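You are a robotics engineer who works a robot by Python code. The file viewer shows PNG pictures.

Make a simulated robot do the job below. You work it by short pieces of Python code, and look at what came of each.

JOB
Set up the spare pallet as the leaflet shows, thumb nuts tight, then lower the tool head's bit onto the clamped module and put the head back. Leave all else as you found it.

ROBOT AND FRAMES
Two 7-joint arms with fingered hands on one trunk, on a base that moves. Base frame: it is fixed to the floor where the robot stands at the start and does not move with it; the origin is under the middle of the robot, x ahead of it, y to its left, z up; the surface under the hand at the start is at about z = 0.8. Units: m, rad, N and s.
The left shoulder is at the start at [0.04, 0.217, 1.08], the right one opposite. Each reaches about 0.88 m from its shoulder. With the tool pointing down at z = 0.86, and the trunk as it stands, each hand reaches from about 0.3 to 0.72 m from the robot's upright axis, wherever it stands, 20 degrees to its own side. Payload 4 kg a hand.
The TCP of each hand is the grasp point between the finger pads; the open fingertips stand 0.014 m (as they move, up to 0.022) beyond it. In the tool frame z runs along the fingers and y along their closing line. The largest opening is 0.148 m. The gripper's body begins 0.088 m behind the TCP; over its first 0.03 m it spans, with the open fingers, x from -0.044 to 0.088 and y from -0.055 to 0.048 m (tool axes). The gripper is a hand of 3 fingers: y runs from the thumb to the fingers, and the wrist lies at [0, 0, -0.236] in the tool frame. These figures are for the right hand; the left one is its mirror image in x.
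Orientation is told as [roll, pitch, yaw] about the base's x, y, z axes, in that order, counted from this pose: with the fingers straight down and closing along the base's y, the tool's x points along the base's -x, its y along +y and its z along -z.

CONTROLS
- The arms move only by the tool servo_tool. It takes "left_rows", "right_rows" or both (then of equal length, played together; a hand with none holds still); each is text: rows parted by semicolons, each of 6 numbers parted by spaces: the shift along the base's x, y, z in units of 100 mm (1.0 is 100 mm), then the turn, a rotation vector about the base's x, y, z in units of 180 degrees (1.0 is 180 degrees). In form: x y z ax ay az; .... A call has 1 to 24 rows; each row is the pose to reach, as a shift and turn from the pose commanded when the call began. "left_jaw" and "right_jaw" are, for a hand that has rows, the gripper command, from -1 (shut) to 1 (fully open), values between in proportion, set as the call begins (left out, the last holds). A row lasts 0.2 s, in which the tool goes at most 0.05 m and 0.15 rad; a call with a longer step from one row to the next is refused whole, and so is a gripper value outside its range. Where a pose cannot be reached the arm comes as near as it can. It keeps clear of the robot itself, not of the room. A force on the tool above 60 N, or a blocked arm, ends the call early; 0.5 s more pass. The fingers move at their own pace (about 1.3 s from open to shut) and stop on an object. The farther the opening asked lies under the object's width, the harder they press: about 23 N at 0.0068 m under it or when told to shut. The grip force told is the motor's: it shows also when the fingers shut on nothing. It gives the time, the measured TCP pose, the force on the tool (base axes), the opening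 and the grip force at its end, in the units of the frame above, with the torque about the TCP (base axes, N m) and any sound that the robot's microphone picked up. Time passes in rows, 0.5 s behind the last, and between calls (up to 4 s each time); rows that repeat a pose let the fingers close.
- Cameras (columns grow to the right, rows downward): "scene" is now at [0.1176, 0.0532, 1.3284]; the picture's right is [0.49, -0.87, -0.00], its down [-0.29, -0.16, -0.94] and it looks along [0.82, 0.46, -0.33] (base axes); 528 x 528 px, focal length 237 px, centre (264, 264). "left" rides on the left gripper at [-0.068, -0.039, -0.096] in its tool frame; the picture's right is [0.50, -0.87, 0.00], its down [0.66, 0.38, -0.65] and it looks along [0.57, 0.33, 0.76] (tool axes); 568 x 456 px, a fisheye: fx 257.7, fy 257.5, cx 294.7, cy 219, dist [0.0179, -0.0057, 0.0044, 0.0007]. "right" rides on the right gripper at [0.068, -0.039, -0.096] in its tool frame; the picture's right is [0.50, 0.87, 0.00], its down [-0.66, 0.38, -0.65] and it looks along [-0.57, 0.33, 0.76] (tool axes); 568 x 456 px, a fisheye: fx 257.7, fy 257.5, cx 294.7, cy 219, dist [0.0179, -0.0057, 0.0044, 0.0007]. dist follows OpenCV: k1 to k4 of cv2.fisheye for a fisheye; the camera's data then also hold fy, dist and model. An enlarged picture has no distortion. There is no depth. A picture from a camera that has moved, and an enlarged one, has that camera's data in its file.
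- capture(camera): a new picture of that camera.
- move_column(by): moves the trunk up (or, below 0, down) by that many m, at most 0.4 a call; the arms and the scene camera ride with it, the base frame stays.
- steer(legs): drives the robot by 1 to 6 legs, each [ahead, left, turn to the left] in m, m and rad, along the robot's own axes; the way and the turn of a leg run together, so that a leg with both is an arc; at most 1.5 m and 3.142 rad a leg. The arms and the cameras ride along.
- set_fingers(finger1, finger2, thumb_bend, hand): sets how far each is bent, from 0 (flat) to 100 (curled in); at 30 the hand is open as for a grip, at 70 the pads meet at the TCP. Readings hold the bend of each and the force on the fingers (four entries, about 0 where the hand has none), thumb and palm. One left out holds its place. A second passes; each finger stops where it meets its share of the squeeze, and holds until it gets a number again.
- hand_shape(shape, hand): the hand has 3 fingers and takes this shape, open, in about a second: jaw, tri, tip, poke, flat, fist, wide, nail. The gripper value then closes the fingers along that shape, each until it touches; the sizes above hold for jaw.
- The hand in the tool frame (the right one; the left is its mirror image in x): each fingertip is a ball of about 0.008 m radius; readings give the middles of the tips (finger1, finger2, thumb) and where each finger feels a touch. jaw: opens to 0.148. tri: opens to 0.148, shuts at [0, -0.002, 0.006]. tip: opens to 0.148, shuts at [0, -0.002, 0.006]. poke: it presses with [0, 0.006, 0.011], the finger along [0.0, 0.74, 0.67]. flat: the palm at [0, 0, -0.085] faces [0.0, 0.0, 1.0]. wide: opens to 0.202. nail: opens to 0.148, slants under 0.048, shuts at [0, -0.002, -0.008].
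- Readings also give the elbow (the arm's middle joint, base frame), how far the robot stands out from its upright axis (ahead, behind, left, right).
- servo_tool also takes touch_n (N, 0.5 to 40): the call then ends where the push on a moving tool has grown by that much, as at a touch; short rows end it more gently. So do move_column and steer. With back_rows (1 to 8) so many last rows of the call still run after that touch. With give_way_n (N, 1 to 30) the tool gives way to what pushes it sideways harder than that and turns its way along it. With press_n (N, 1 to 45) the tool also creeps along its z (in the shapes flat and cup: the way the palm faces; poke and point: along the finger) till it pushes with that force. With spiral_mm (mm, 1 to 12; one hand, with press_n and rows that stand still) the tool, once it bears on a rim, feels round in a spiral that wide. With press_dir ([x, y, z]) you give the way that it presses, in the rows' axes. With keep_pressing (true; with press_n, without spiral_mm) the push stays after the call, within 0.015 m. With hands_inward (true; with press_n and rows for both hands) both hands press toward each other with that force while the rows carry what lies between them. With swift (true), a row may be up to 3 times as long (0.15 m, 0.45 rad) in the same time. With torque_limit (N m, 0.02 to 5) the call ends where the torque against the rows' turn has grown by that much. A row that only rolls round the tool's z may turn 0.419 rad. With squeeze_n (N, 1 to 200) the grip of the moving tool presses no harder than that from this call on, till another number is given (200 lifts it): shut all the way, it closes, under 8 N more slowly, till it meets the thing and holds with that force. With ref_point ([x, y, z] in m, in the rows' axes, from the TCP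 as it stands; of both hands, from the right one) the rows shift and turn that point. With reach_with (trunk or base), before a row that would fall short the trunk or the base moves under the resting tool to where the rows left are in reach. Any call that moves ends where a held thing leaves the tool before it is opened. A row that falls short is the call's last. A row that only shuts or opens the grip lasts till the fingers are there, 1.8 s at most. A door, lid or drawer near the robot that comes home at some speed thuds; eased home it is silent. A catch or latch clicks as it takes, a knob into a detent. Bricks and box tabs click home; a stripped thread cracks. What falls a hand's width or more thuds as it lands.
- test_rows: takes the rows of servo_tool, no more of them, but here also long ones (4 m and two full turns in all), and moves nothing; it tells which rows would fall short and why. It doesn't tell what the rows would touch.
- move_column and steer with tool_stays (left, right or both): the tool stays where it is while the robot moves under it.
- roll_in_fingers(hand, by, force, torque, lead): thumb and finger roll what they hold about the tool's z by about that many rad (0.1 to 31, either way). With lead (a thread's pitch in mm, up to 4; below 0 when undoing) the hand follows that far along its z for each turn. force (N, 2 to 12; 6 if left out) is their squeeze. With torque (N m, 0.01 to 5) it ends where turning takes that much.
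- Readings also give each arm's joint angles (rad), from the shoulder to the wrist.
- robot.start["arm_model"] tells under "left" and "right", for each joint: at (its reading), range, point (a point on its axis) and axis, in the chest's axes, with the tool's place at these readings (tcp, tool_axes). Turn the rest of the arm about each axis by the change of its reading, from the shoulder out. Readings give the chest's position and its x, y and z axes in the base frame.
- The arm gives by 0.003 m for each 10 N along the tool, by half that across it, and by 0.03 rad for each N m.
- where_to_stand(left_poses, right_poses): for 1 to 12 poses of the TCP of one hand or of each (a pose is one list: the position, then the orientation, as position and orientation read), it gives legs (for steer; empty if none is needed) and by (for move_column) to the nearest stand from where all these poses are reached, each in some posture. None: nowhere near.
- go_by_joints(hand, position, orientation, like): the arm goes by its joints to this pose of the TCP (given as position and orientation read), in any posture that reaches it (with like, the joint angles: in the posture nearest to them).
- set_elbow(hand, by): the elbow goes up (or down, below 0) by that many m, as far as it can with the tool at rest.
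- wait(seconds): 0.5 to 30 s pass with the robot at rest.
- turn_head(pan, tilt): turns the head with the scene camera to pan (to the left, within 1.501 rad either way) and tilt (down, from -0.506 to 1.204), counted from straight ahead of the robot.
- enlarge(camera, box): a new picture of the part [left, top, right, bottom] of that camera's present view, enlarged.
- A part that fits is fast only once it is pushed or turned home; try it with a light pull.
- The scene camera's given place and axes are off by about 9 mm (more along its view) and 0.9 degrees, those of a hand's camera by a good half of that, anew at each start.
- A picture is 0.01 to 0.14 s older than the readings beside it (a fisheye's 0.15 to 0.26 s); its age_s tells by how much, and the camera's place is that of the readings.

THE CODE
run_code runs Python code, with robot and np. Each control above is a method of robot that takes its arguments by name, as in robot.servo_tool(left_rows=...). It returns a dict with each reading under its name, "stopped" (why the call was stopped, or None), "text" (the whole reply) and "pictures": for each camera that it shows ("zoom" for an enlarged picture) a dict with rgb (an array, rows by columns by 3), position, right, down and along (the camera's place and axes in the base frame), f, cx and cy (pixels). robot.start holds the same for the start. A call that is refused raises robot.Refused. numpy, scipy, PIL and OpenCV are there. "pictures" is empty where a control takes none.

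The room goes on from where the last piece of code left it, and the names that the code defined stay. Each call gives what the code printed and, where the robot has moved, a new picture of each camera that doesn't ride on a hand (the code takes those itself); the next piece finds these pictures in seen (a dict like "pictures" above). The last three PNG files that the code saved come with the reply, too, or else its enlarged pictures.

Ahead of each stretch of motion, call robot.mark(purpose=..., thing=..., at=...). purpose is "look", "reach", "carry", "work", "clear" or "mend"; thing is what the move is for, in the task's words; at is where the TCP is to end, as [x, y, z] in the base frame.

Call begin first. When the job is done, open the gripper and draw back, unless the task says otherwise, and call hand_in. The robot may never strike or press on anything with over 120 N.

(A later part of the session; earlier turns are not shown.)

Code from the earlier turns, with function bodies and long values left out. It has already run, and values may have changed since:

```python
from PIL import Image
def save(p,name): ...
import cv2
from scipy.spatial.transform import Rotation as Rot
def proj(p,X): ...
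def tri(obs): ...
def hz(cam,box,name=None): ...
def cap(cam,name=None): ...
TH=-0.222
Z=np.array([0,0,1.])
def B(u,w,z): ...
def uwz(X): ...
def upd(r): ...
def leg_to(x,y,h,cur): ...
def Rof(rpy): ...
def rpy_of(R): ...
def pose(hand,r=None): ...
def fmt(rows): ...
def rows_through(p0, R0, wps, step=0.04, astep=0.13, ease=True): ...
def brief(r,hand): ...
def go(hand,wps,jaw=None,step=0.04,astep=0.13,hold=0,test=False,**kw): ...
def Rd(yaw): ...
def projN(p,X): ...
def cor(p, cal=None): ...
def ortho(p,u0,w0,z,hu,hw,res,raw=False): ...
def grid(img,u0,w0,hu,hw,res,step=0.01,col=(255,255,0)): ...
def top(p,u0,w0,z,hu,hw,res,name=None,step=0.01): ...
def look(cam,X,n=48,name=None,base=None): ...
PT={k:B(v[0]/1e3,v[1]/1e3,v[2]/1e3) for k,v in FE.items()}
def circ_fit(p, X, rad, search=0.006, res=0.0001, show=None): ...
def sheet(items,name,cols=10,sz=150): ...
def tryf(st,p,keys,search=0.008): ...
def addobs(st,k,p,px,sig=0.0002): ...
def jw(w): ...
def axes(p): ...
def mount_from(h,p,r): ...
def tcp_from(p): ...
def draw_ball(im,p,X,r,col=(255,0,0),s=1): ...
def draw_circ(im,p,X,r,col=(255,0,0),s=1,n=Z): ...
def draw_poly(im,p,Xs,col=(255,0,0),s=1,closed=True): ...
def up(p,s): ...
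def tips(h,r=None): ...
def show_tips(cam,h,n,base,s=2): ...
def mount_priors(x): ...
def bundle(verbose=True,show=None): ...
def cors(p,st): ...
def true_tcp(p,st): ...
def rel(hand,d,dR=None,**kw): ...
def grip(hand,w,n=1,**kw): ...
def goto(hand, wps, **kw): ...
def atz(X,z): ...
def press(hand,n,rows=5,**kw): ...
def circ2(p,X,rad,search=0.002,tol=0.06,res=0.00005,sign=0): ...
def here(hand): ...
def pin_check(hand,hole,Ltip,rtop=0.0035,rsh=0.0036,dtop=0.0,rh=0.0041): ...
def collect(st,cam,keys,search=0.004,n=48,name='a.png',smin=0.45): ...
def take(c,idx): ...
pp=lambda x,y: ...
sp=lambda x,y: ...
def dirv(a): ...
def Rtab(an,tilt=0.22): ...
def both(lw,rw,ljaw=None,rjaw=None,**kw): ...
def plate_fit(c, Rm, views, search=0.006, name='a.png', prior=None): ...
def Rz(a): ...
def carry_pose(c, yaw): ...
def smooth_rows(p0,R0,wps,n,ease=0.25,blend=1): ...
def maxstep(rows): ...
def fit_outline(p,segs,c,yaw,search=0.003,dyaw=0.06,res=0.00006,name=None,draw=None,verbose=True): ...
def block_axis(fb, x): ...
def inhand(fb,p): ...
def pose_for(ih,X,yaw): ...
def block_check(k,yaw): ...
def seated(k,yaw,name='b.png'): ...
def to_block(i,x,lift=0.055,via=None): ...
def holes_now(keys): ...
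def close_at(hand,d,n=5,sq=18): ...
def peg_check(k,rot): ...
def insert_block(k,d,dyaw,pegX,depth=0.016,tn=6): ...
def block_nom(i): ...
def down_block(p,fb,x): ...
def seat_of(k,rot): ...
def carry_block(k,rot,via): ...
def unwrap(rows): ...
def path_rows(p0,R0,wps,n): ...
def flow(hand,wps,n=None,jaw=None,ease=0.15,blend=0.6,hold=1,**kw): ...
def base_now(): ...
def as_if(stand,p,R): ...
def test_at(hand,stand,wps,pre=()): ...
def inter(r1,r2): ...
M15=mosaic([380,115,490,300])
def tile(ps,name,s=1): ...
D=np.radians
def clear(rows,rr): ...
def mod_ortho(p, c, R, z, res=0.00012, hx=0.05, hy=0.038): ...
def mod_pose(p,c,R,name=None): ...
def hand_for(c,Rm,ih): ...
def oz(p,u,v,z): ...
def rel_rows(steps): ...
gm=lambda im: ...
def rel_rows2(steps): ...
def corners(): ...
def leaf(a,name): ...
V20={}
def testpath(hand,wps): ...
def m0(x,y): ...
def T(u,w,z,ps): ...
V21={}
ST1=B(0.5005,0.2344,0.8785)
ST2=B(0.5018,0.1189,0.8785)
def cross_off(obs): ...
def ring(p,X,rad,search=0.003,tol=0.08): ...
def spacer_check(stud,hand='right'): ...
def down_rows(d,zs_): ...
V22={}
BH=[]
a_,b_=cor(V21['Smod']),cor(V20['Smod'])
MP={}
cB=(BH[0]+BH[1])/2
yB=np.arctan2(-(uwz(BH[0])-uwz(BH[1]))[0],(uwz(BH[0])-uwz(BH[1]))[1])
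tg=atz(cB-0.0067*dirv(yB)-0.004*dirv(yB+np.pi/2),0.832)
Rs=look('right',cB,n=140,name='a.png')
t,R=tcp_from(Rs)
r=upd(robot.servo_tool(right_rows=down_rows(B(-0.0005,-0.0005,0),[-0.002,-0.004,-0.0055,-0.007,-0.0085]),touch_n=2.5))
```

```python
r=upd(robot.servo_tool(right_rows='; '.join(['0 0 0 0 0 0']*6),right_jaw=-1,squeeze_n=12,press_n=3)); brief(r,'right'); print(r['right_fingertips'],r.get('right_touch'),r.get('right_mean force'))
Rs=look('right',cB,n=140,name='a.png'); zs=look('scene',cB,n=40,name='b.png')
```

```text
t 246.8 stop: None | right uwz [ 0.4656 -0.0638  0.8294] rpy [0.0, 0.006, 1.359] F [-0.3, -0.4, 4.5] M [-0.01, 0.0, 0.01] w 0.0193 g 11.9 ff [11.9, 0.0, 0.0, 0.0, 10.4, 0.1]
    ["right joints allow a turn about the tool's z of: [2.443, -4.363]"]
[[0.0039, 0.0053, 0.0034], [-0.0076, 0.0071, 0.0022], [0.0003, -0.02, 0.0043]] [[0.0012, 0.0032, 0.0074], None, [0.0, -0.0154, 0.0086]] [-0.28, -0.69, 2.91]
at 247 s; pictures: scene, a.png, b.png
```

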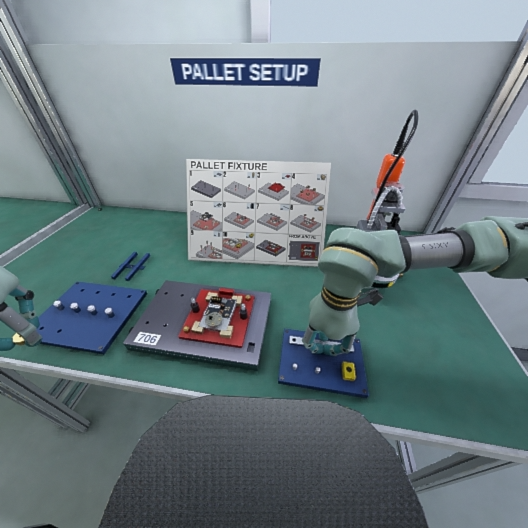

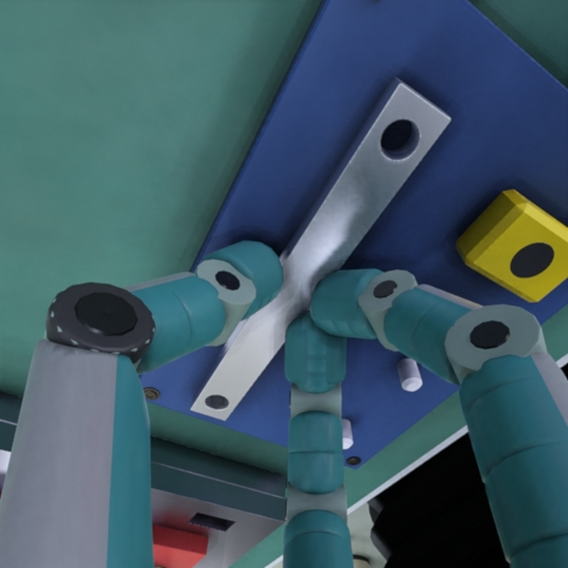

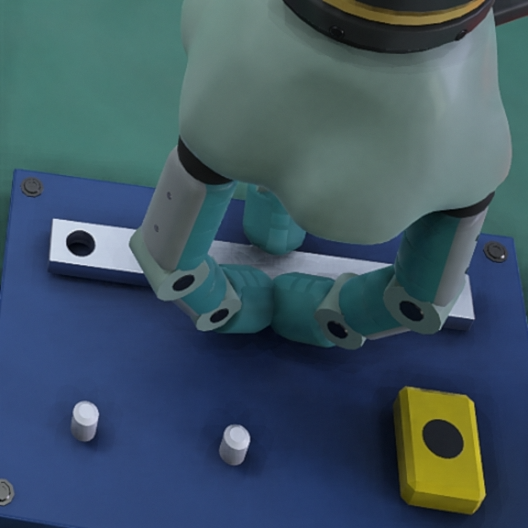

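```python
robot.mark(purpose='mend',thing='clamp bar',at=[float(x) for x in B(0.466,-0.062,0.852)])
r=upd(robot.servo_tool(right_rows=fmt([[0,0,0.04,0,0,0],[0,0,0.08,0,0,0],[0,0,0.18,0,0,0],[0,0,0.26,0,0,0]]),right_jaw=jw(0.05))); brief(r,'right')
r=upd(robot.hand_shape(shape='nail',hand='right')); brief(r,'right'); print(r['right_fingertips'],r['right_bend'])
Rs=look('right',cB,n=170,name='a.png'); zs=look('scene',cB,n=44,name='b.png')
BH2=[]
for X0 in BH:
    f_=circ2(cor(zs),X0,0.0047,search=0.004,tol=0.1); print((uwz(f_['X'])*1e3).round(1),round(f_['s'],2)); BH2.append(f_['X'])
```

```text
t 248.2 stop: None | right uwz [ 0.4656 -0.064   0.8536] rpy [0.0, 0.006, 1.359] F [0.6, -0.4, 0.2] M [-0.01, -0.01, -0.02] w 0.0497 g 0.0 ff [0.1, 0.1, 0.0, 0.1, 0.1, 0.1]
    ["right joints allow a turn about the tool's z of: [2.443, -4.189]"]
t 249.1 stop: None | right uwz [ 0.4655 -0.0641  0.8534] rpy [0.0, 0.006, 1.359] F [-1.1, 0.5, -0.4] M [0.03, 0.01, 0.01] w 0.1387 g 0.1 ff [0.1, 0.1, 0.0, 0.1, 0.0, 0.1]
[[0.0704, 0.04, 0.0066], [-0.0691, 0.0398, 0.0058], [0.0002, -0.0802, 0.0067]] [31.0, 31.0, 33.0]
[472.8   1.  820.7] 0.33
[ 473.7 -116.2  820.6] 0.95
at 249 s; pictures: scene, a.png, b.png
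```

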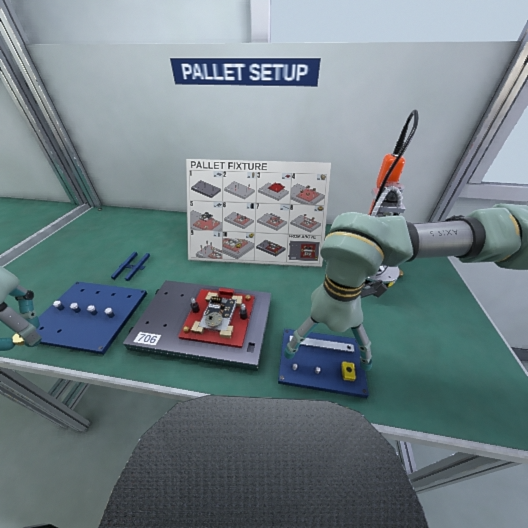

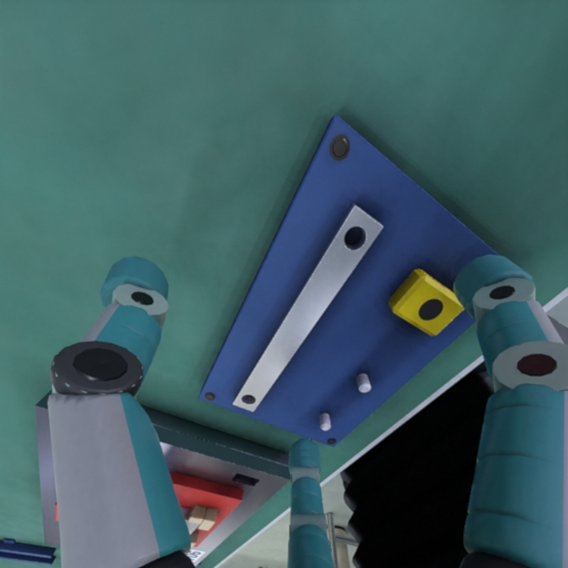

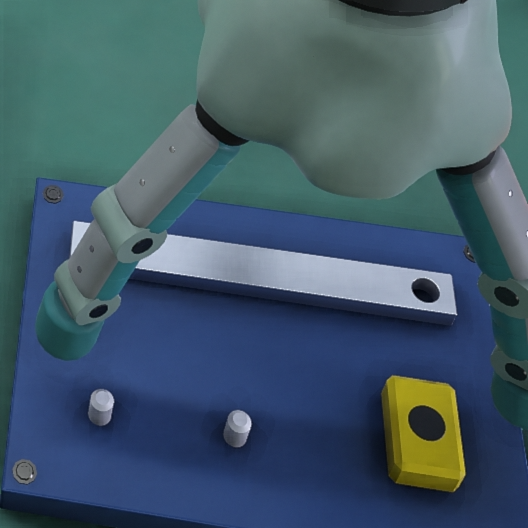

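```python
robot.mark(purpose='reach',thing='clamp bar',at=[float(x) for x in B(0.468,-0.0585,0.82)])
p0,R0=here('right'); tg=B(0.4675,-0.0585,0.840)
r=goto('right',[(atz(p0,0.852),None,0.0007),(tg,None,0.005)],jaw=jw(0.036),hold=1); print(r['right_fingertips'],r['right_bend'])
Rs=look('right',cB,n=120,name='a.png'); zs=look('scene',cB,n=36,name='b.png')
```

```text
t 253.1 stop: None | right uwz [ 0.4696 -0.0596  0.8404] rpy [0.0, 0.006, 1.359] F [-0.3, -0.5, 0.4] M [-0.01, 0.0, 0.01] w 0.0359 g 0.1 ff [0.0, 0.0, 0.0, 0.1, 0.1, 0.0]
    ["right joints allow a turn about the tool's z of: [2.443, -4.189]"]
   cam-tcp [469.1 -59.2 840.1] [0.0003 0.0056 1.5823] aim [467.5 -58.5 840. ]
[[0.0216, 0.013, -0.009], [-0.0218, 0.0126, -0.0088], [-0.0006, -0.0261, -0.0075]] [65.0, 65.0, 54.0]
at 253 s; pictures: scene, a.png, b.png
```

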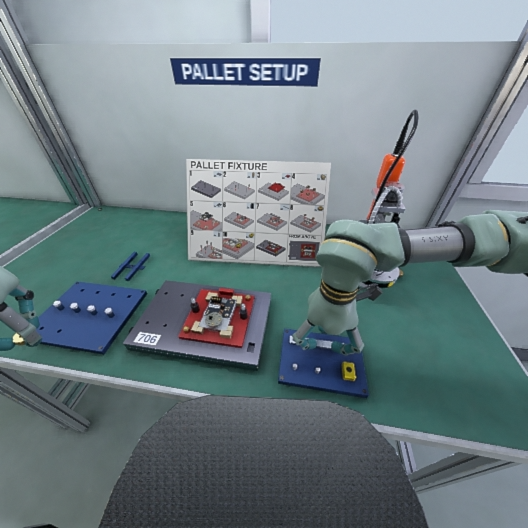

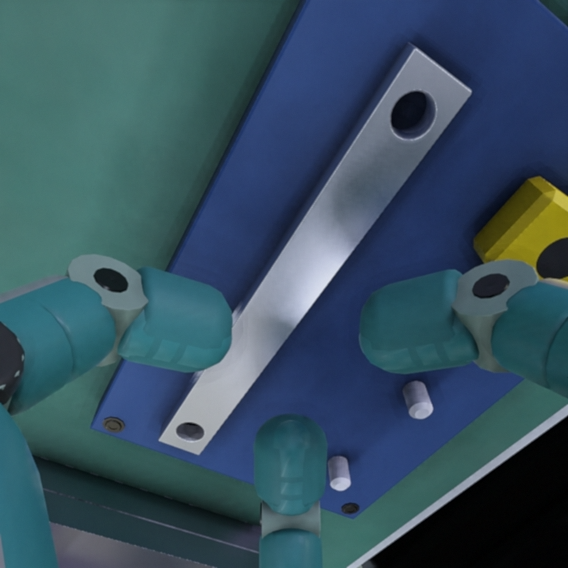

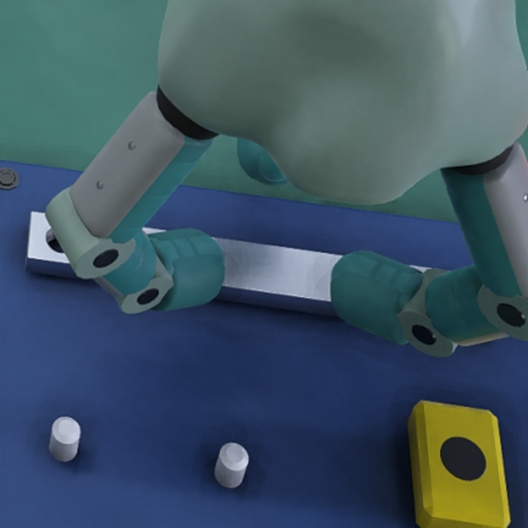

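```python
d=B(-0.003,0.0005,0)
r=upd(robot.servo_tool(right_rows=down_rows(d,[-0.004,-0.009,-0.014,-0.018,-0.021,-0.0235,-0.026,-0.028]),touch_n=2.5,right_jaw=jw(0.041))); brief(r,'right'); print(r['right_fingertips'],r.get('right_touch'))
Rs=look('right',cB,n=120,name='a.png'); zs=look('scene',cB,n=36,name='b.png')
```

```text
t 255.2 stop: stopped in row 8 (right hand): the force on the tool changed by as much as was asked; the commanded pose now lies on the row's line, as far along as the tool got | right uwz [ 0.4657 -0.0591  0.8187] rpy [0.002, 0.006, 1.359] F [0.3, -0.7, 0.5] M [0.0, 0.0, 0.01] w 0.0397 g 0.1 ff [0.5, 0.1, 0.1, 0.0, 0.1, 0.0]
    ["right joints allow a turn about the tool's z of: [2.443, -4.363]", "stopped in row 8 (right hand): the force on the tool changed by as much as was asked; the commanded pose now lies on the row's line, as far along as the tool got"]
[[0.0234, 0.0136, -0.0081], [-0.0242, 0.0139, -0.0087], [-0.0003, -0.0293, -0.0075]] [[0.0414, 0.0296, -0.0095], None, None]
at 255 s; pictures: scene, a.png, b.png
```

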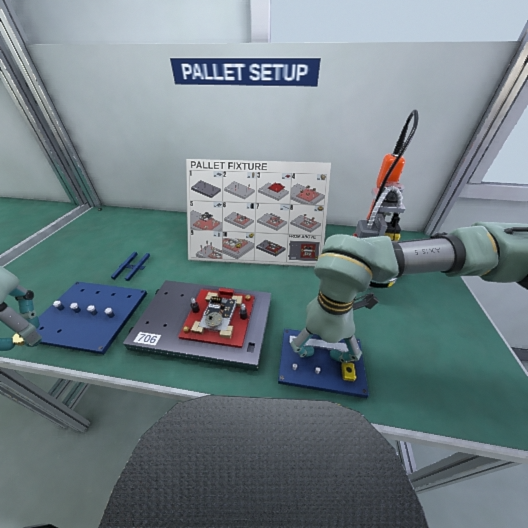

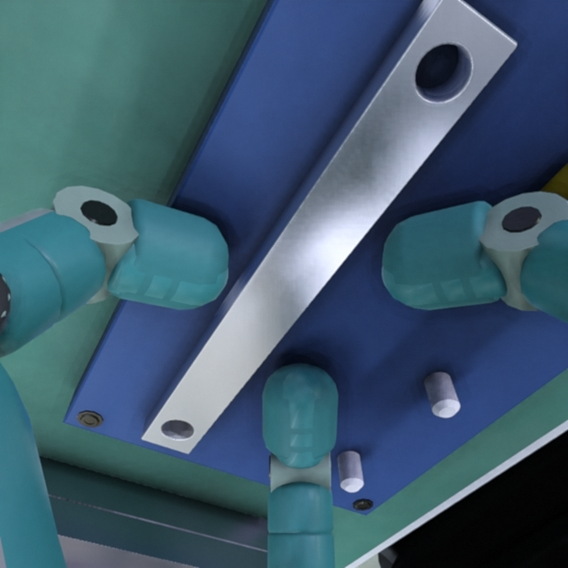

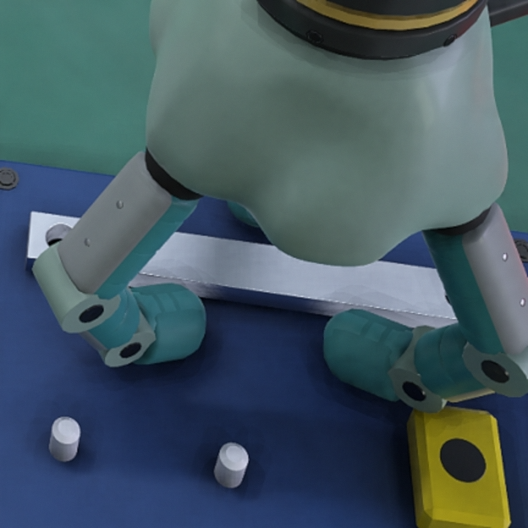

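```python
rows=[list(B(0,0.004,0.001)*10)+[0,0,0],list(B(0,0.008,0.0005)*10)+[0,0,0]]+[list(B(0,0.008,z)*10)+[0,0,0] for z in (-0.0015,-0.003,-0.0045,-0.006,-0.0075)]
r=upd(robot.servo_tool(right_rows=fmt(rows),touch_n=2.5,right_jaw=jw(0.034))); brief(r,'right'); print(r['right_fingertips'],r.get('right_touch'))
Rs=look('right',cB,n=120,name='a.png'); zs=look('scene',cB,n=36,name='b.png')
```

```text
t 256.8 stop: stopped in row 5 (right hand): the force on the tool changed by as much as was asked; the commanded pose now lies on the row's line, as far along as the tool got | right uwz [ 0.4662 -0.0517  0.8186] rpy [0.0, 0.006, 1.359] F [0.2, -0.2, -0.3] M [-0.01, -0.03, 0.01] w 0.0333 g 0.0 ff [0.0, 0.1, 0.0, 0.1, 0.0, 0.1]
    ["right joints allow a turn about the tool's z of: [2.443, -4.363]", "stopped in row 5 (right hand): the force on the tool changed by as much as was asked; the commanded pose now lies on the row's line, as far along as the tool got"]
[[0.0208, 0.0119, -0.008], [-0.0209, 0.0112, -0.0073], [0.0004, -0.026, -0.0063]] None
at 257 s; pictures: scene, a.png, b.png
```

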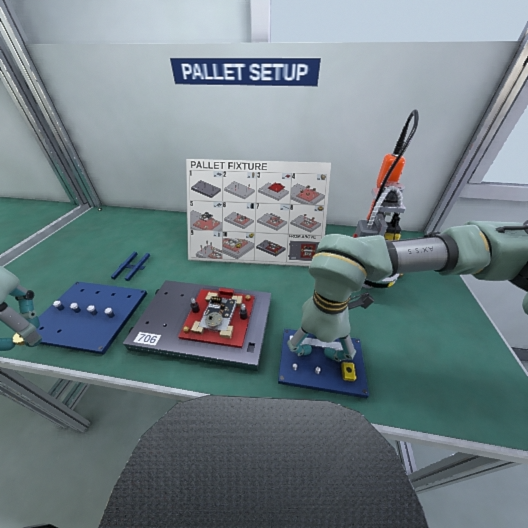

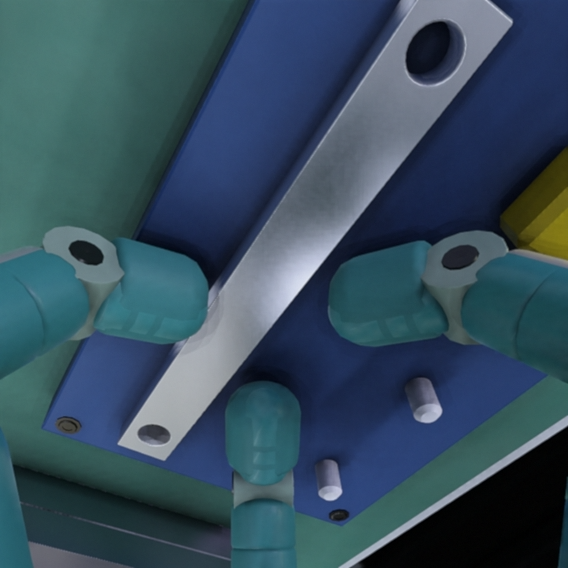

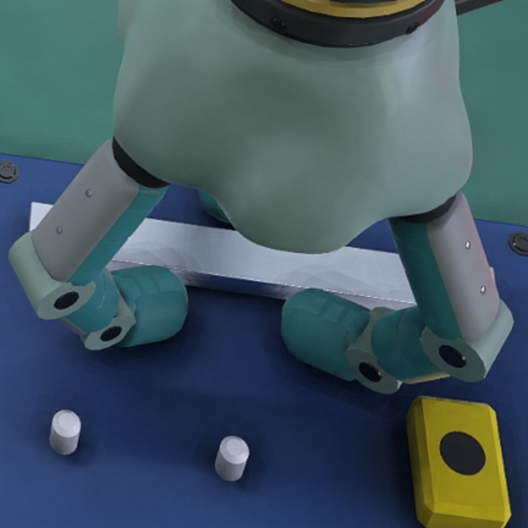

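```python
r=press('right',3,rows=3); print(r['right_fingertips'],r.get('right_touch'))
r=upd(robot.servo_tool(right_rows='; '.join(['0 0 0 0 0 0']*6),right_jaw=-1,squeeze_n=5,press_n=3)); brief(r,'right'); print(r['right_fingertips'],r.get('right_touch'),r.get('right_mean force'))
Rs=look('right',cB,n=120,name='a.png'); zs=look('scene',cB,n=36,name='b.png')
```

```text
t 258.0 stop: None | right uwz [ 0.4656 -0.0506  0.8169] rpy [0.0, 0.006, 1.359] F [-0.9, -0.6, 1.1] M [-0.02, -0.01, -0.01] w 0.0341 g 0.1 ff [0.1, 0.1, 0.0, 0.0, 0.0, 0.0]
    ["right joints allow a turn about the tool's z of: [2.443, -4.363]"]
   cam-tcp [465.3 -50.4 816.1] [0.0007 0.0051 1.5815] meanF [-0.05, 0.15, -0.12]
[[0.0208, 0.0119, -0.008], [-0.0209, 0.0112, -0.0073], [0.0, -0.025, -0.0084]] None
t 261.0 stop: None | right uwz [ 0.4653 -0.0517  0.8134] rpy [0.0, 0.006, 1.359] F [-1.1, 0.1, 4.7] M [-0.02, -0.04, 0.0] w 0.0183 g 5.0 ff [2.6, 4.5, 0.0, 0.0, 7.0, 0.1]
    ["right joints allow a turn about the tool's z of: [2.269, -4.363]"]
[[0.0123, 0.0086, -0.0089], [-0.0101, 0.007, -0.0093], [-0.0003, -0.0207, -0.0094]] [[0.0117, 0.0011, -0.0064], [-0.009, 0.0015, -0.0045], [-0.0004, -0.0156, -0.0075]] [-0.48, 0.1, 3.54]
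at 261 s; pictures: scene, a.png, b.png
```

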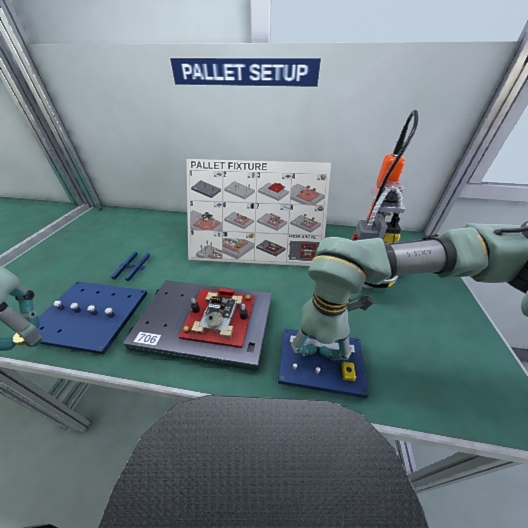

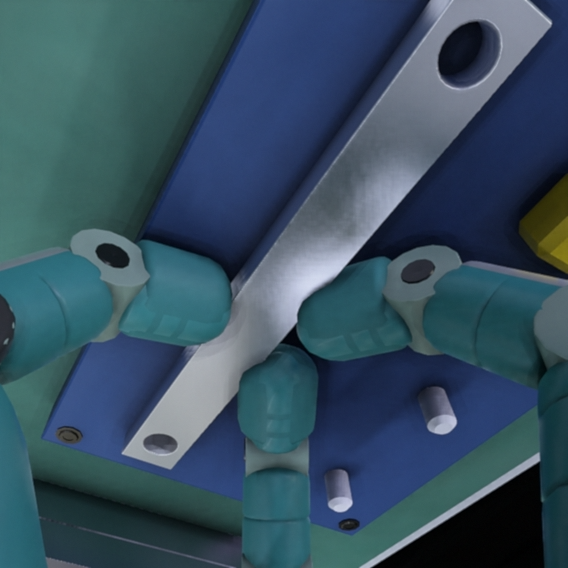

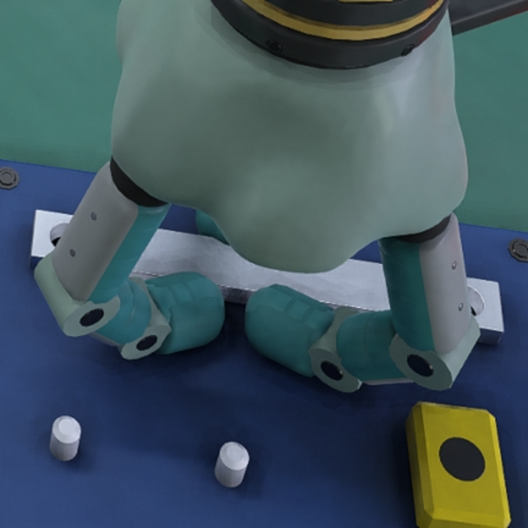

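```python
robot.mark(purpose='carry',thing='clamp bar',at=[float(x) for x in B(0.494,0.185,0.86)])
r=upd(robot.servo_tool(right_rows=down_rows(0*Z,[0.004,0.010,0.018,0.022]))); brief(r,'right'); print(r['right_fingertips'],r.get('right_touch'))
Rs=look('right',cB+0.02*Z,n=120,name='a.png'); zs=look('scene',cB,n=44,name='b.png')
```

```text
t 262.3 stop: None | right uwz [ 0.4655 -0.0499  0.8345] rpy [0.0, 0.006, 1.359] F [0.5, -0.2, -0.7] M [0.02, -0.01, 0.03] w 0.0178 g 5.0 ff [2.0, 3.7, 0.0, 0.0, 5.6, 0.1]
    ["right joints allow a turn about the tool's z of: [2.443, -4.363]"]
[[0.0124, 0.0075, -0.0092], [-0.0111, 0.0077, -0.0077], [0.0002, -0.021, -0.0083]] [[0.0122, 0.0013, -0.0063], [-0.0098, -0.0007, -0.0047], [0.0001, -0.0149, -0.008]]
at 262 s; pictures: scene, a.png, b.png
```

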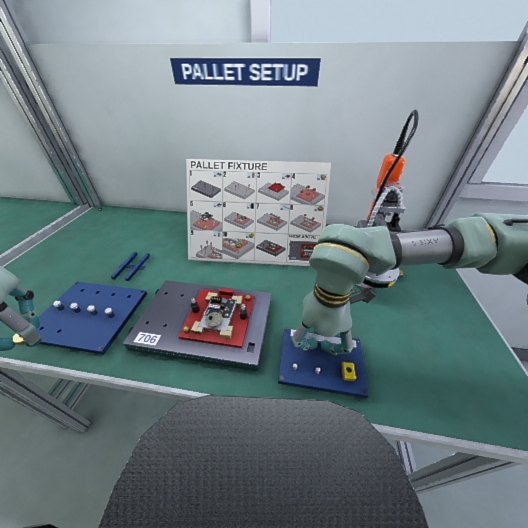

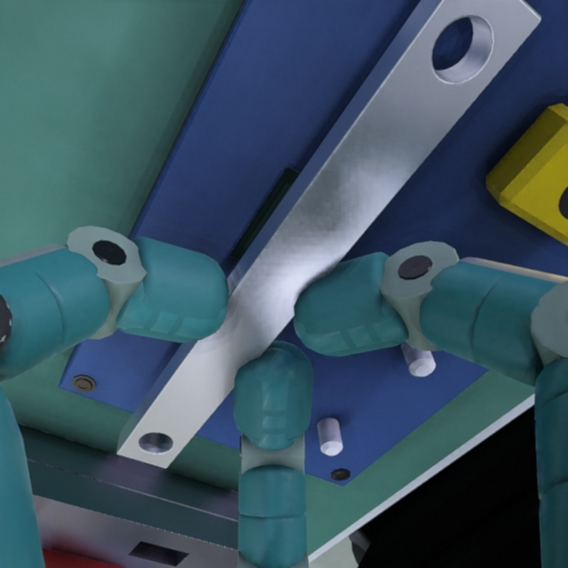

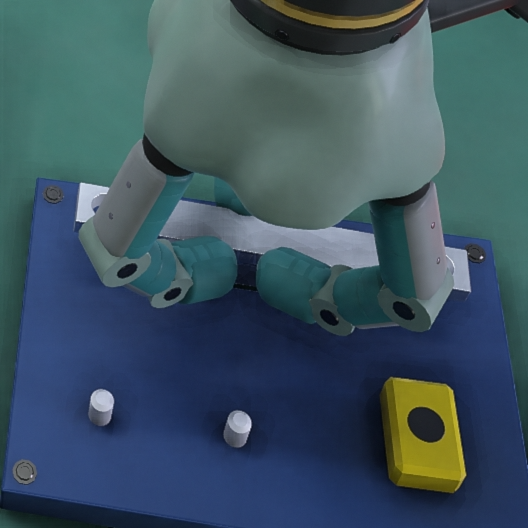

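```python
def bar_holes(guess,ztop=None,cams=('right',),verbose=True):
    out=[]
    for X0 in guess:
        p=cor(look('right',X0,n=45)); f_=circ2(p,X0,0.0047,search=0.005,tol=0.12); out.append((p,f_))
        if verbose: print('  hole',(uwz(f_['X'])*1e3).round(1),round(f_['r'],4),round(f_['s'],2))
    return out
t,R=tcp_from(cap('right'))
g=[atz(B(0.4738,-0.002,0),t[2]+0.0072),atz(B(0.4738,-0.1175,0),t[2]+0.0072)]
o=bar_holes(g); H1,H2=o[0][1]['X'],o[1][1]['X']; print(np.linalg.norm(H1-H2),(uwz(t)*1e3).round(1))
zs=look('scene',cB+0.02*Z,n=44)
a=top(cor(zs),0.474,-0.06,t[2]+0.0072,0.02,0.08,0.00013); b=top(cor(look('right',cB+0.02*Z,n=150)),0.474,-0.06,t[2]+0.0072,0.02,0.08,0.00013)
Image.fromarray(np.vstack([a,b])).save('t.png')
```

```text
hole [474.6   0.1 841.5] 0.0051 0.85
  hole [ 474.3 -116.   841.5] 0.0047 0.86
0.11615026904833237 [466.7 -49.4 834.3]
at 262 s; pictures: t.png
```

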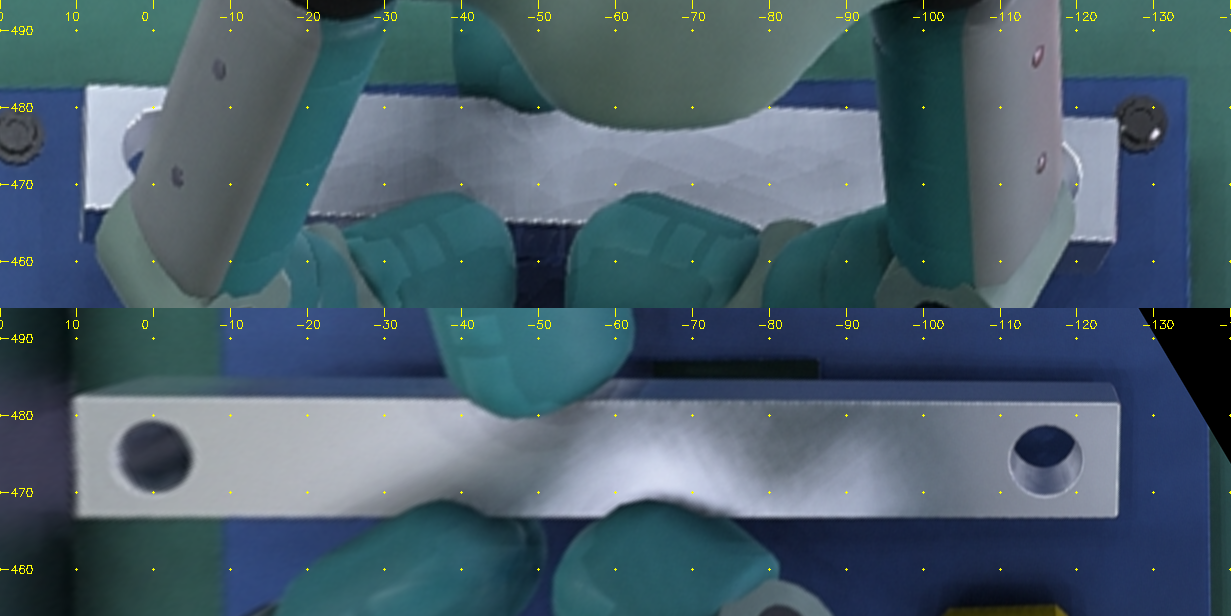

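```python
ph=cor(look('right',cB+0.02*Z,n=150)); ps_=cor(zs); z0=t[2]+0.0072
C=[]
for a_,b_ in [((482.7,8.6),(482.3,10)),((467,8.8),(466.7,10.2)),((478.5,-125.2),(481.6,-125.4)),((462.7,-125),(466.7,-125.2))]:
    X,e=tri([(ps_,*proj(ps_,B(a_[0]/1e3,a_[1]/1e3,z0))),(ph,*proj(ph,B(b_[0]/1e3,b_[1]/1e3,z0)))]); C.append(X); print((uwz(X)*1e3).round(1),e)
cb=np.mean(C,0); ey=(C[0]+C[1]-C[2]-C[3]); ey/=np.linalg.norm(ey); ex=np.cross(ey,Z); ex/=np.linalg.norm(ex); Rb=np.stack([ex,ey,np.cross(ex,ey)],1)
p0,R0=here('right'); IB=(R0.T@(cb-p0),R0.T@Rb); print(IB[0],Rot.from_matrix(Rz(0).T@Rb).as_euler('xyz'))
SM=(ST1+ST2)/2+B(0.0008,0.0003,0); yS=0.0125
tB,RB=hand_for(atz(SM,0.894),Rz(yS),IB); print(uwz(tB),rpy_of(RB)-[0,0,TH])
r=flow('right',[(p0+B(0,0.003,0.04),None,0.02),(atz(p0,0.905)+B(0.008,0.06,0),RB,0.035),(atz(tB,0.912)+B(0,-0.02,0),RB,0.035),(tB,RB,0.012)],hold=2,ease=0.2,blend=0.5); print(r['right_fingertips'],r.get('right_touch'))
Rs=look('right',SM,n=150,name='a.png'); zs=look('scene',SM,n=44,name='b.png')
```

```text
[482.4   8.7 842.2] [0.0002, 0.0002]
[466.9   9.  842.1] [0.0003, 0.0003]
[ 480.5 -126.   838.6] [0.0002, 0.0002]
[ 464.9 -125.8  838.1] [0.0002, 0.0002]
[ 0.009  -0.0075 -0.0058] [ 0.0286  0.     -0.0146]
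[0.4941 0.1854 0.8879] [0.001  0.0346 1.6078]
t 265.0 stop: None | right uwz [0.4933 0.1844 0.8861] rpy [0.001, 0.034, 1.386] F [-0.6, 0.0, 0.3] M [0.02, -0.02, 0.03] w 0.018 g 5.0 ff [2.1, 3.5, 0.0, 0.0, 5.9, 0.1]
    ["right joints allow a turn about the tool's z of: [2.443, -4.014]"]
   rows 11 cam-tcp [494.  184.5 886.8] aim [494.1 185.4 887.9]
[[0.0124, 0.0075, -0.0092], [-0.0111, 0.0077, -0.0077], [0.0002, -0.021, -0.0083]] [[0.0119, 0.0007, -0.006], [-0.0102, 0.0, -0.0063], [-0.0001, -0.0156, -0.0082]]
at 265 s; pictures: scene, a.png, b.png
```

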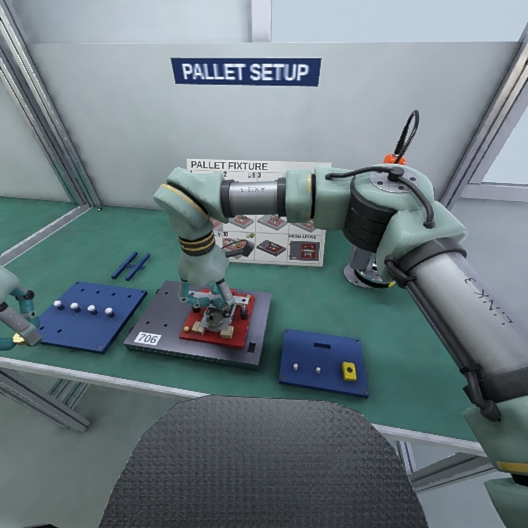

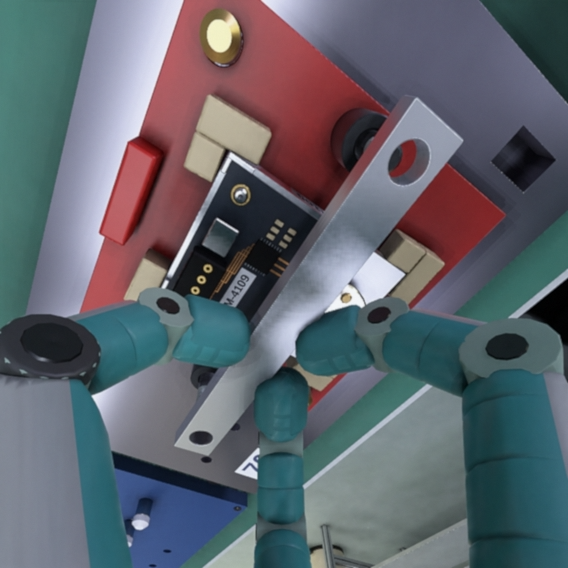

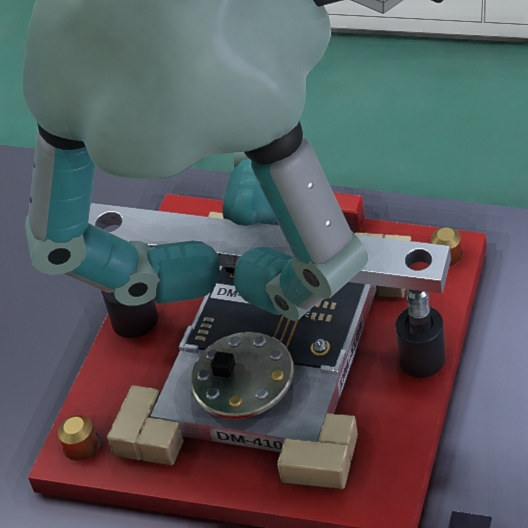

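```python
SA=[B(0.5012,0.2350,0),B(0.5028,0.1192,0)]
def tri2(X0,rad,search=0.004,tol=0.1,hand='right',nh=45,ns=16,shift=None,ims=None):
    ph=cor(look(hand,X0,n=nh)); ps=cor(look('scene',X0,n=ns))
    if shift is not None: ph=dict(ph); ph['position']=ph['position']+shift
    X=X0
    for it in range(2):
        a=circ2(ph,X,rad,search=search if it==0 else 0.0015,tol=tol); b=circ2(ps,X,rad,search=search if it==0 else 0.0015,tol=tol)
        X,e=tri([(ph,*a['px']),(ps,*b['px'])])
    if ims is not None: ims+= [cv2.resize(a['im'],(260,260)),cv2.resize(b['im'],(260,260))]
    return X,e,a,b
def bar_check(zt):
    ims=[]; sh=[]
    for X0,rad in [(B(0.5545,0.1212,0.848),0.0033),(MP['scrB']-0.003*Z,0.0034)]:
        ph=cor(look('right',X0,n=40)); a=circ2(ph,X0,rad,search=0.003,tol=0.25); ims.append(cv2.resize(a['im'],(260,260))); print('ref',(uwz(a['X']-X0)*1e3).round(1),round(a['r'],4),round(a['s'],2))
    H=[]
    for s in SA:
        X,e,a,b=tri2(atz(s,zt),0.0047,ims=ims); H.append(X); print('hole',(uwz(X)*1e3).round(1),e,round(a['s'],2),round(b['s'],2),'to stud',(uwz(s-X)*1e3).round(1)[:2], '| scene',(uwz(b['X'])*1e3).round(1),'hand',(uwz(a['X'])*1e3).round(1))
    Image.fromarray(np.hstack(ims)).save('t.png'); return H
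H=bar_check(0.893)
f_=circ2(cor(V21['Sst2']),B(0.5545,0.1212,0.848),0.0033,search=0.003,tol=0.25); print(uwz(f_['X']),f_['r'],f_['s'])
```

```text
ref [1.1 0.8 0. ] 0.0036 0.89
ref [0.8 0.6 0. ] 0.0037 0.94
hole [500.7 233.7 893.3] [0.0005, 0.0005] 0.9 0.8 to stud [0.5 1.3] | scene [500.2 233.2 893.3] hand [500.7 234.4 893.3]
hole [503.3 117.9 892. ] [0.0002, 0.0002] 0.94 0.92 to stud [-0.5  1.3] | scene [503.3 117.7 892. ] hand [503.2 118.1 892. ]
[0.5547 0.1213 0.848 ] 0.0033 0.7532187700271606
at 265 s; pictures: t.png
```

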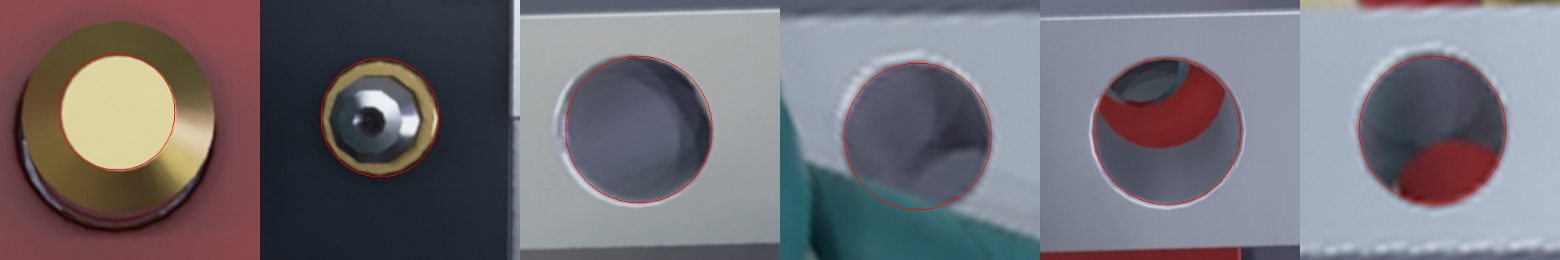

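```python
st_=[(0.0006,0.0012,-0.002,0,0,-0.008),(0.0006,0.0012,-0.0045,0,0,-0.008),(0.0006,0.0012,-0.0045,0,0,-0.008)]
r=upd(robot.servo_tool(right_rows=rel_rows2(st_))); brief(r,'right')
def bar_check(zt):
    ims=[]; sh=[]
    for X0,rad in [(B(0.5547,0.1213,0.848),0.0033),(MP['scrB']-0.003*Z,0.0034)]:
        ph=cor(look('right',X0,n=40)); a=circ2(ph,X0,rad,search=0.003,tol=0.25); sh.append(X0-a['X'])
    print('refs',(np.array([uwz(x) for x in sh])*1e3).round(1).tolist()); sh=np.mean(sh,0)
    H=[]
    for s in SA:
        X,e,a,b=tri2(atz(s,zt),0.0047,ims=ims,shift=sh); H.append(X); print('hole',(uwz(X)*1e3).round(1),e,round(a['s'],2),round(b['s'],2),'to stud',(uwz(s-X)*1e3).round(1)[:2], '| scene',(uwz(b['X'])*1e3).round(1),'hand',(uwz(a['X'])*1e3).round(1))
    Image.fromarray(np.hstack(ims)).save('t.png'); return H
H=bar_check(0.8885)
zs=look('scene',SM,n=44,name='b.png')
```

```text
t 265.8 stop: None | right uwz [0.4954 0.185  0.882 ] rpy [0.004, 0.026, 1.377] F [-0.1, 0.0, -0.8] M [-0.01, 0.02, 0.0] w 0.018 g 5.0 ff [2.2, 3.5, 0.0, 0.0, 5.8, 0.1]
    ["right joints allow a turn about the tool's z of: [2.443, -4.014]"]
refs [[-0.4, -0.3, 0.0], [-0.6, -0.1, 0.0]]
hole [501.8 234.4 889. ] [0.0, 0.0] 0.91 0.83 to stud [-0.6  0.6] | scene [501.8 234.4 889. ] hand [501.8 234.4 889. ]
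hole [503.5 118.9 887.2] [0.0001, 0.0001] 0.94 0.93 to stud [-0.7  0.3] | scene [503.6 118.8 887.2] hand [503.5 118.9 887.2]
at 266 s; pictures: scene, t.png, b.png
```

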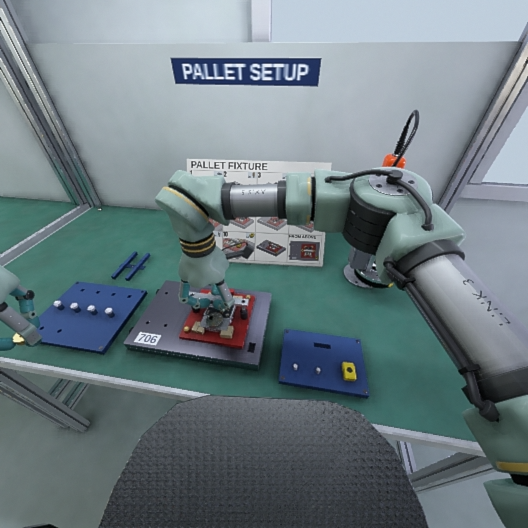

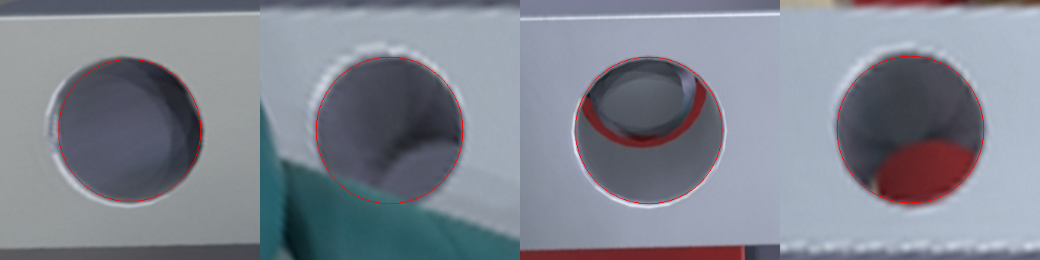

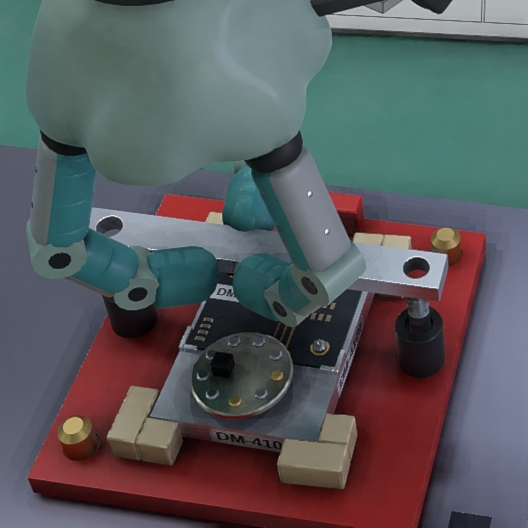

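```python
st_=[(-0.0006,0.0002,z,-0.005,0,0) for z in (-0.0005,-0.003,-0.006,-0.009)]
r=upd(robot.servo_tool(right_rows=rel_rows2(st_),touch_n=2)); brief(r,'right'); print(r.get('right_touch'))
H=bar_check(0.879)
zs=look('scene',SM,n=44,name='b.png')
```

```text
t 267.9 stop: None | right uwz [0.4939 0.184  0.8736] rpy [0.003, 0.035, 1.378] F [-0.3, 1.2, -1.3] M [0.02, -0.06, 0.01] w 0.018 g 5.3 ff [2.9, 3.8, 0.1, 0.1, 5.4, 0.0]
    ["right joints allow a turn about the tool's z of: [2.443, -4.014]"]
[[0.011, 0.0012, -0.0045], [-0.0094, 0.0003, -0.005], [0.0002, -0.0151, -0.0086]]
refs [[0.1, -1.4, 0.0], [0.3, -1.4, 0.0]]
hole [501.1 234.1 879.6] [0.0001, 0.0001] 0.93 0.85 to stud [0.1 0.9] | scene [501.  234.  879.7] hand [501.1 234.2 879.7]
hole [502.1 118.5 879.5] [0.0, 0.0] 0.95 0.94 to stud [0.7 0.7] | scene [502.1 118.5 879.5] hand [502.1 118.5 879.5]
at 268 s; pictures: scene, t.png, b.png
```

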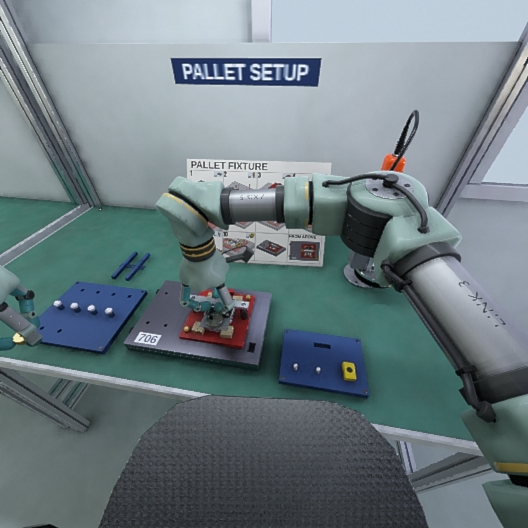

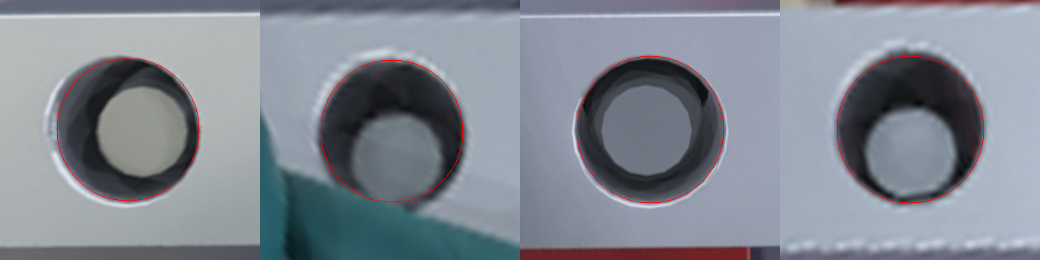

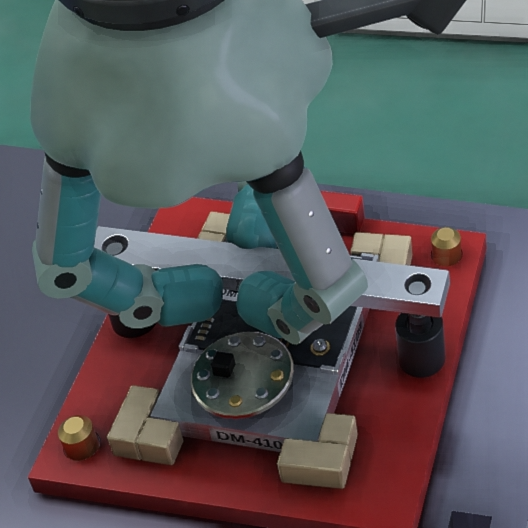

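```python
st_=[(0.0002,0.0004,z,0,0,0) for z in (-0.004,-0.008,-0.012,-0.0145,-0.0165)]
r=upd(robot.servo_tool(right_rows=rel_rows2(st_),touch_n=3)); brief(r,'right'); print(r.get('right_touch'))
zs=look('scene',SM,n=44,name='b.png'); Rs=look('right',atz(SM,0.86),n=150,name='a.png')
for s in SA:
    X,e,a,b=tri2(atz(s,0.8645),0.0047,search=0.003); print((uwz(X)*1e3).round(1),e,round(a['s'],2),round(b['s'],2))
```

```text
t 269.2 stop: stopped in row 4 (right hand): the force on the tool changed by as much as was asked; the commanded pose now lies on the row's line, as far along as the tool got | right uwz [0.4947 0.186  0.8667] rpy [0.003, 0.035, 1.378] F [-1.1, 1.2, -1.3] M [0.02, 0.03, -0.02] w 0.0182 g 4.8 ff [2.8, 3.6, 0.0, 0.0, 5.5, 0.0]
    ["right joints allow a turn about the tool's z of: [2.443, -4.014]", "stopped in row 4 (right hand): the force on the tool changed by as much as was asked; the commanded pose now lies on the row's line, as far along as the tool got"]
[[0.0107, 0.0003, -0.005], [-0.0086, 0.0006, -0.0052], [0.0003, -0.0153, -0.0083]]
[501.2 234.  868.6] [0.0004, 0.0004] 0.26 0.22
[501.9 119.7 870.9] [0.0008, 0.0008] 0.56 0.39
at 269 s; pictures: scene, b.png, a.png
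```

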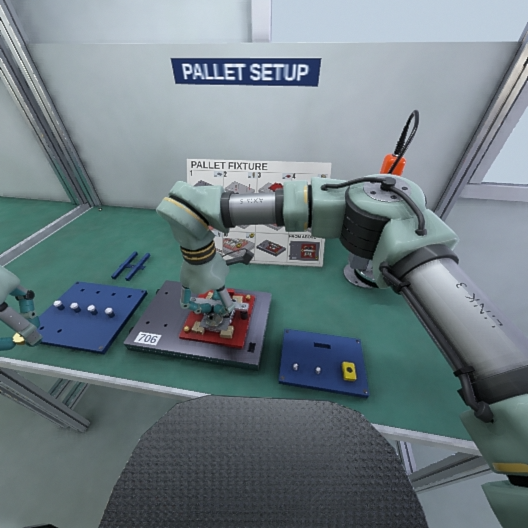

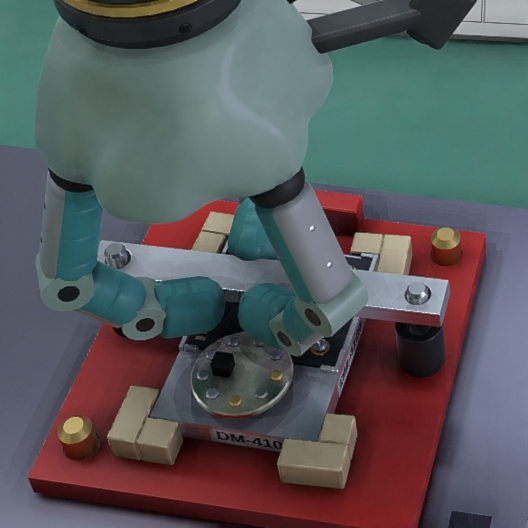

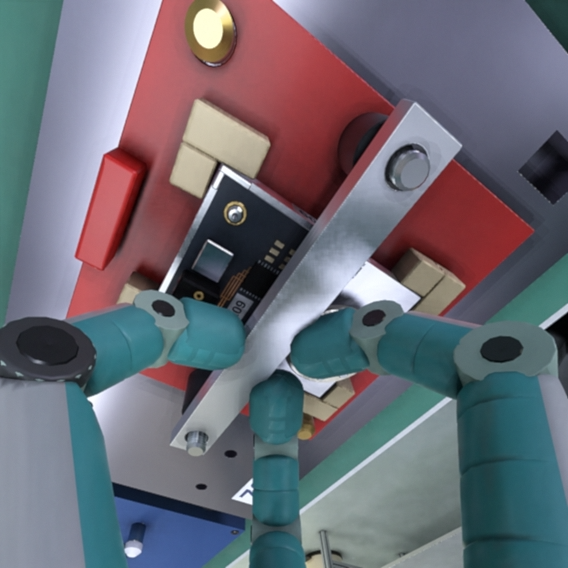

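```python
st_=[(0,-0.0003,z,0,0,0) for z in (-0.003,-0.006,-0.008,-0.0095)]
r=upd(robot.servo_tool(right_rows=rel_rows2(st_),touch_n=5)); brief(r,'right'); print(r.get('right_touch'))
zs=look('scene',SM,n=44,name='b.png'); Rs=look('right',atz(SM,0.86),n=150,name='a.png')
```

```text
t 270.3 stop: None | right uwz [0.4945 0.1861 0.8592] rpy [0.002, 0.035, 1.378] F [0.1, -0.1, 4.7] M [-0.01, -0.03, 0.01] w 0.0186 g 4.7 ff [2.6, 4.2, 0.0, 0.1, 6.8, 0.1]
    ["right joints allow a turn about the tool's z of: [2.443, -4.014]"]
[[0.0105, 0.0003, -0.0049], [-0.0089, 0.0, -0.005], [0.0, -0.0157, -0.0089]]
at 270 s; pictures: scene, b.png, a.png
```

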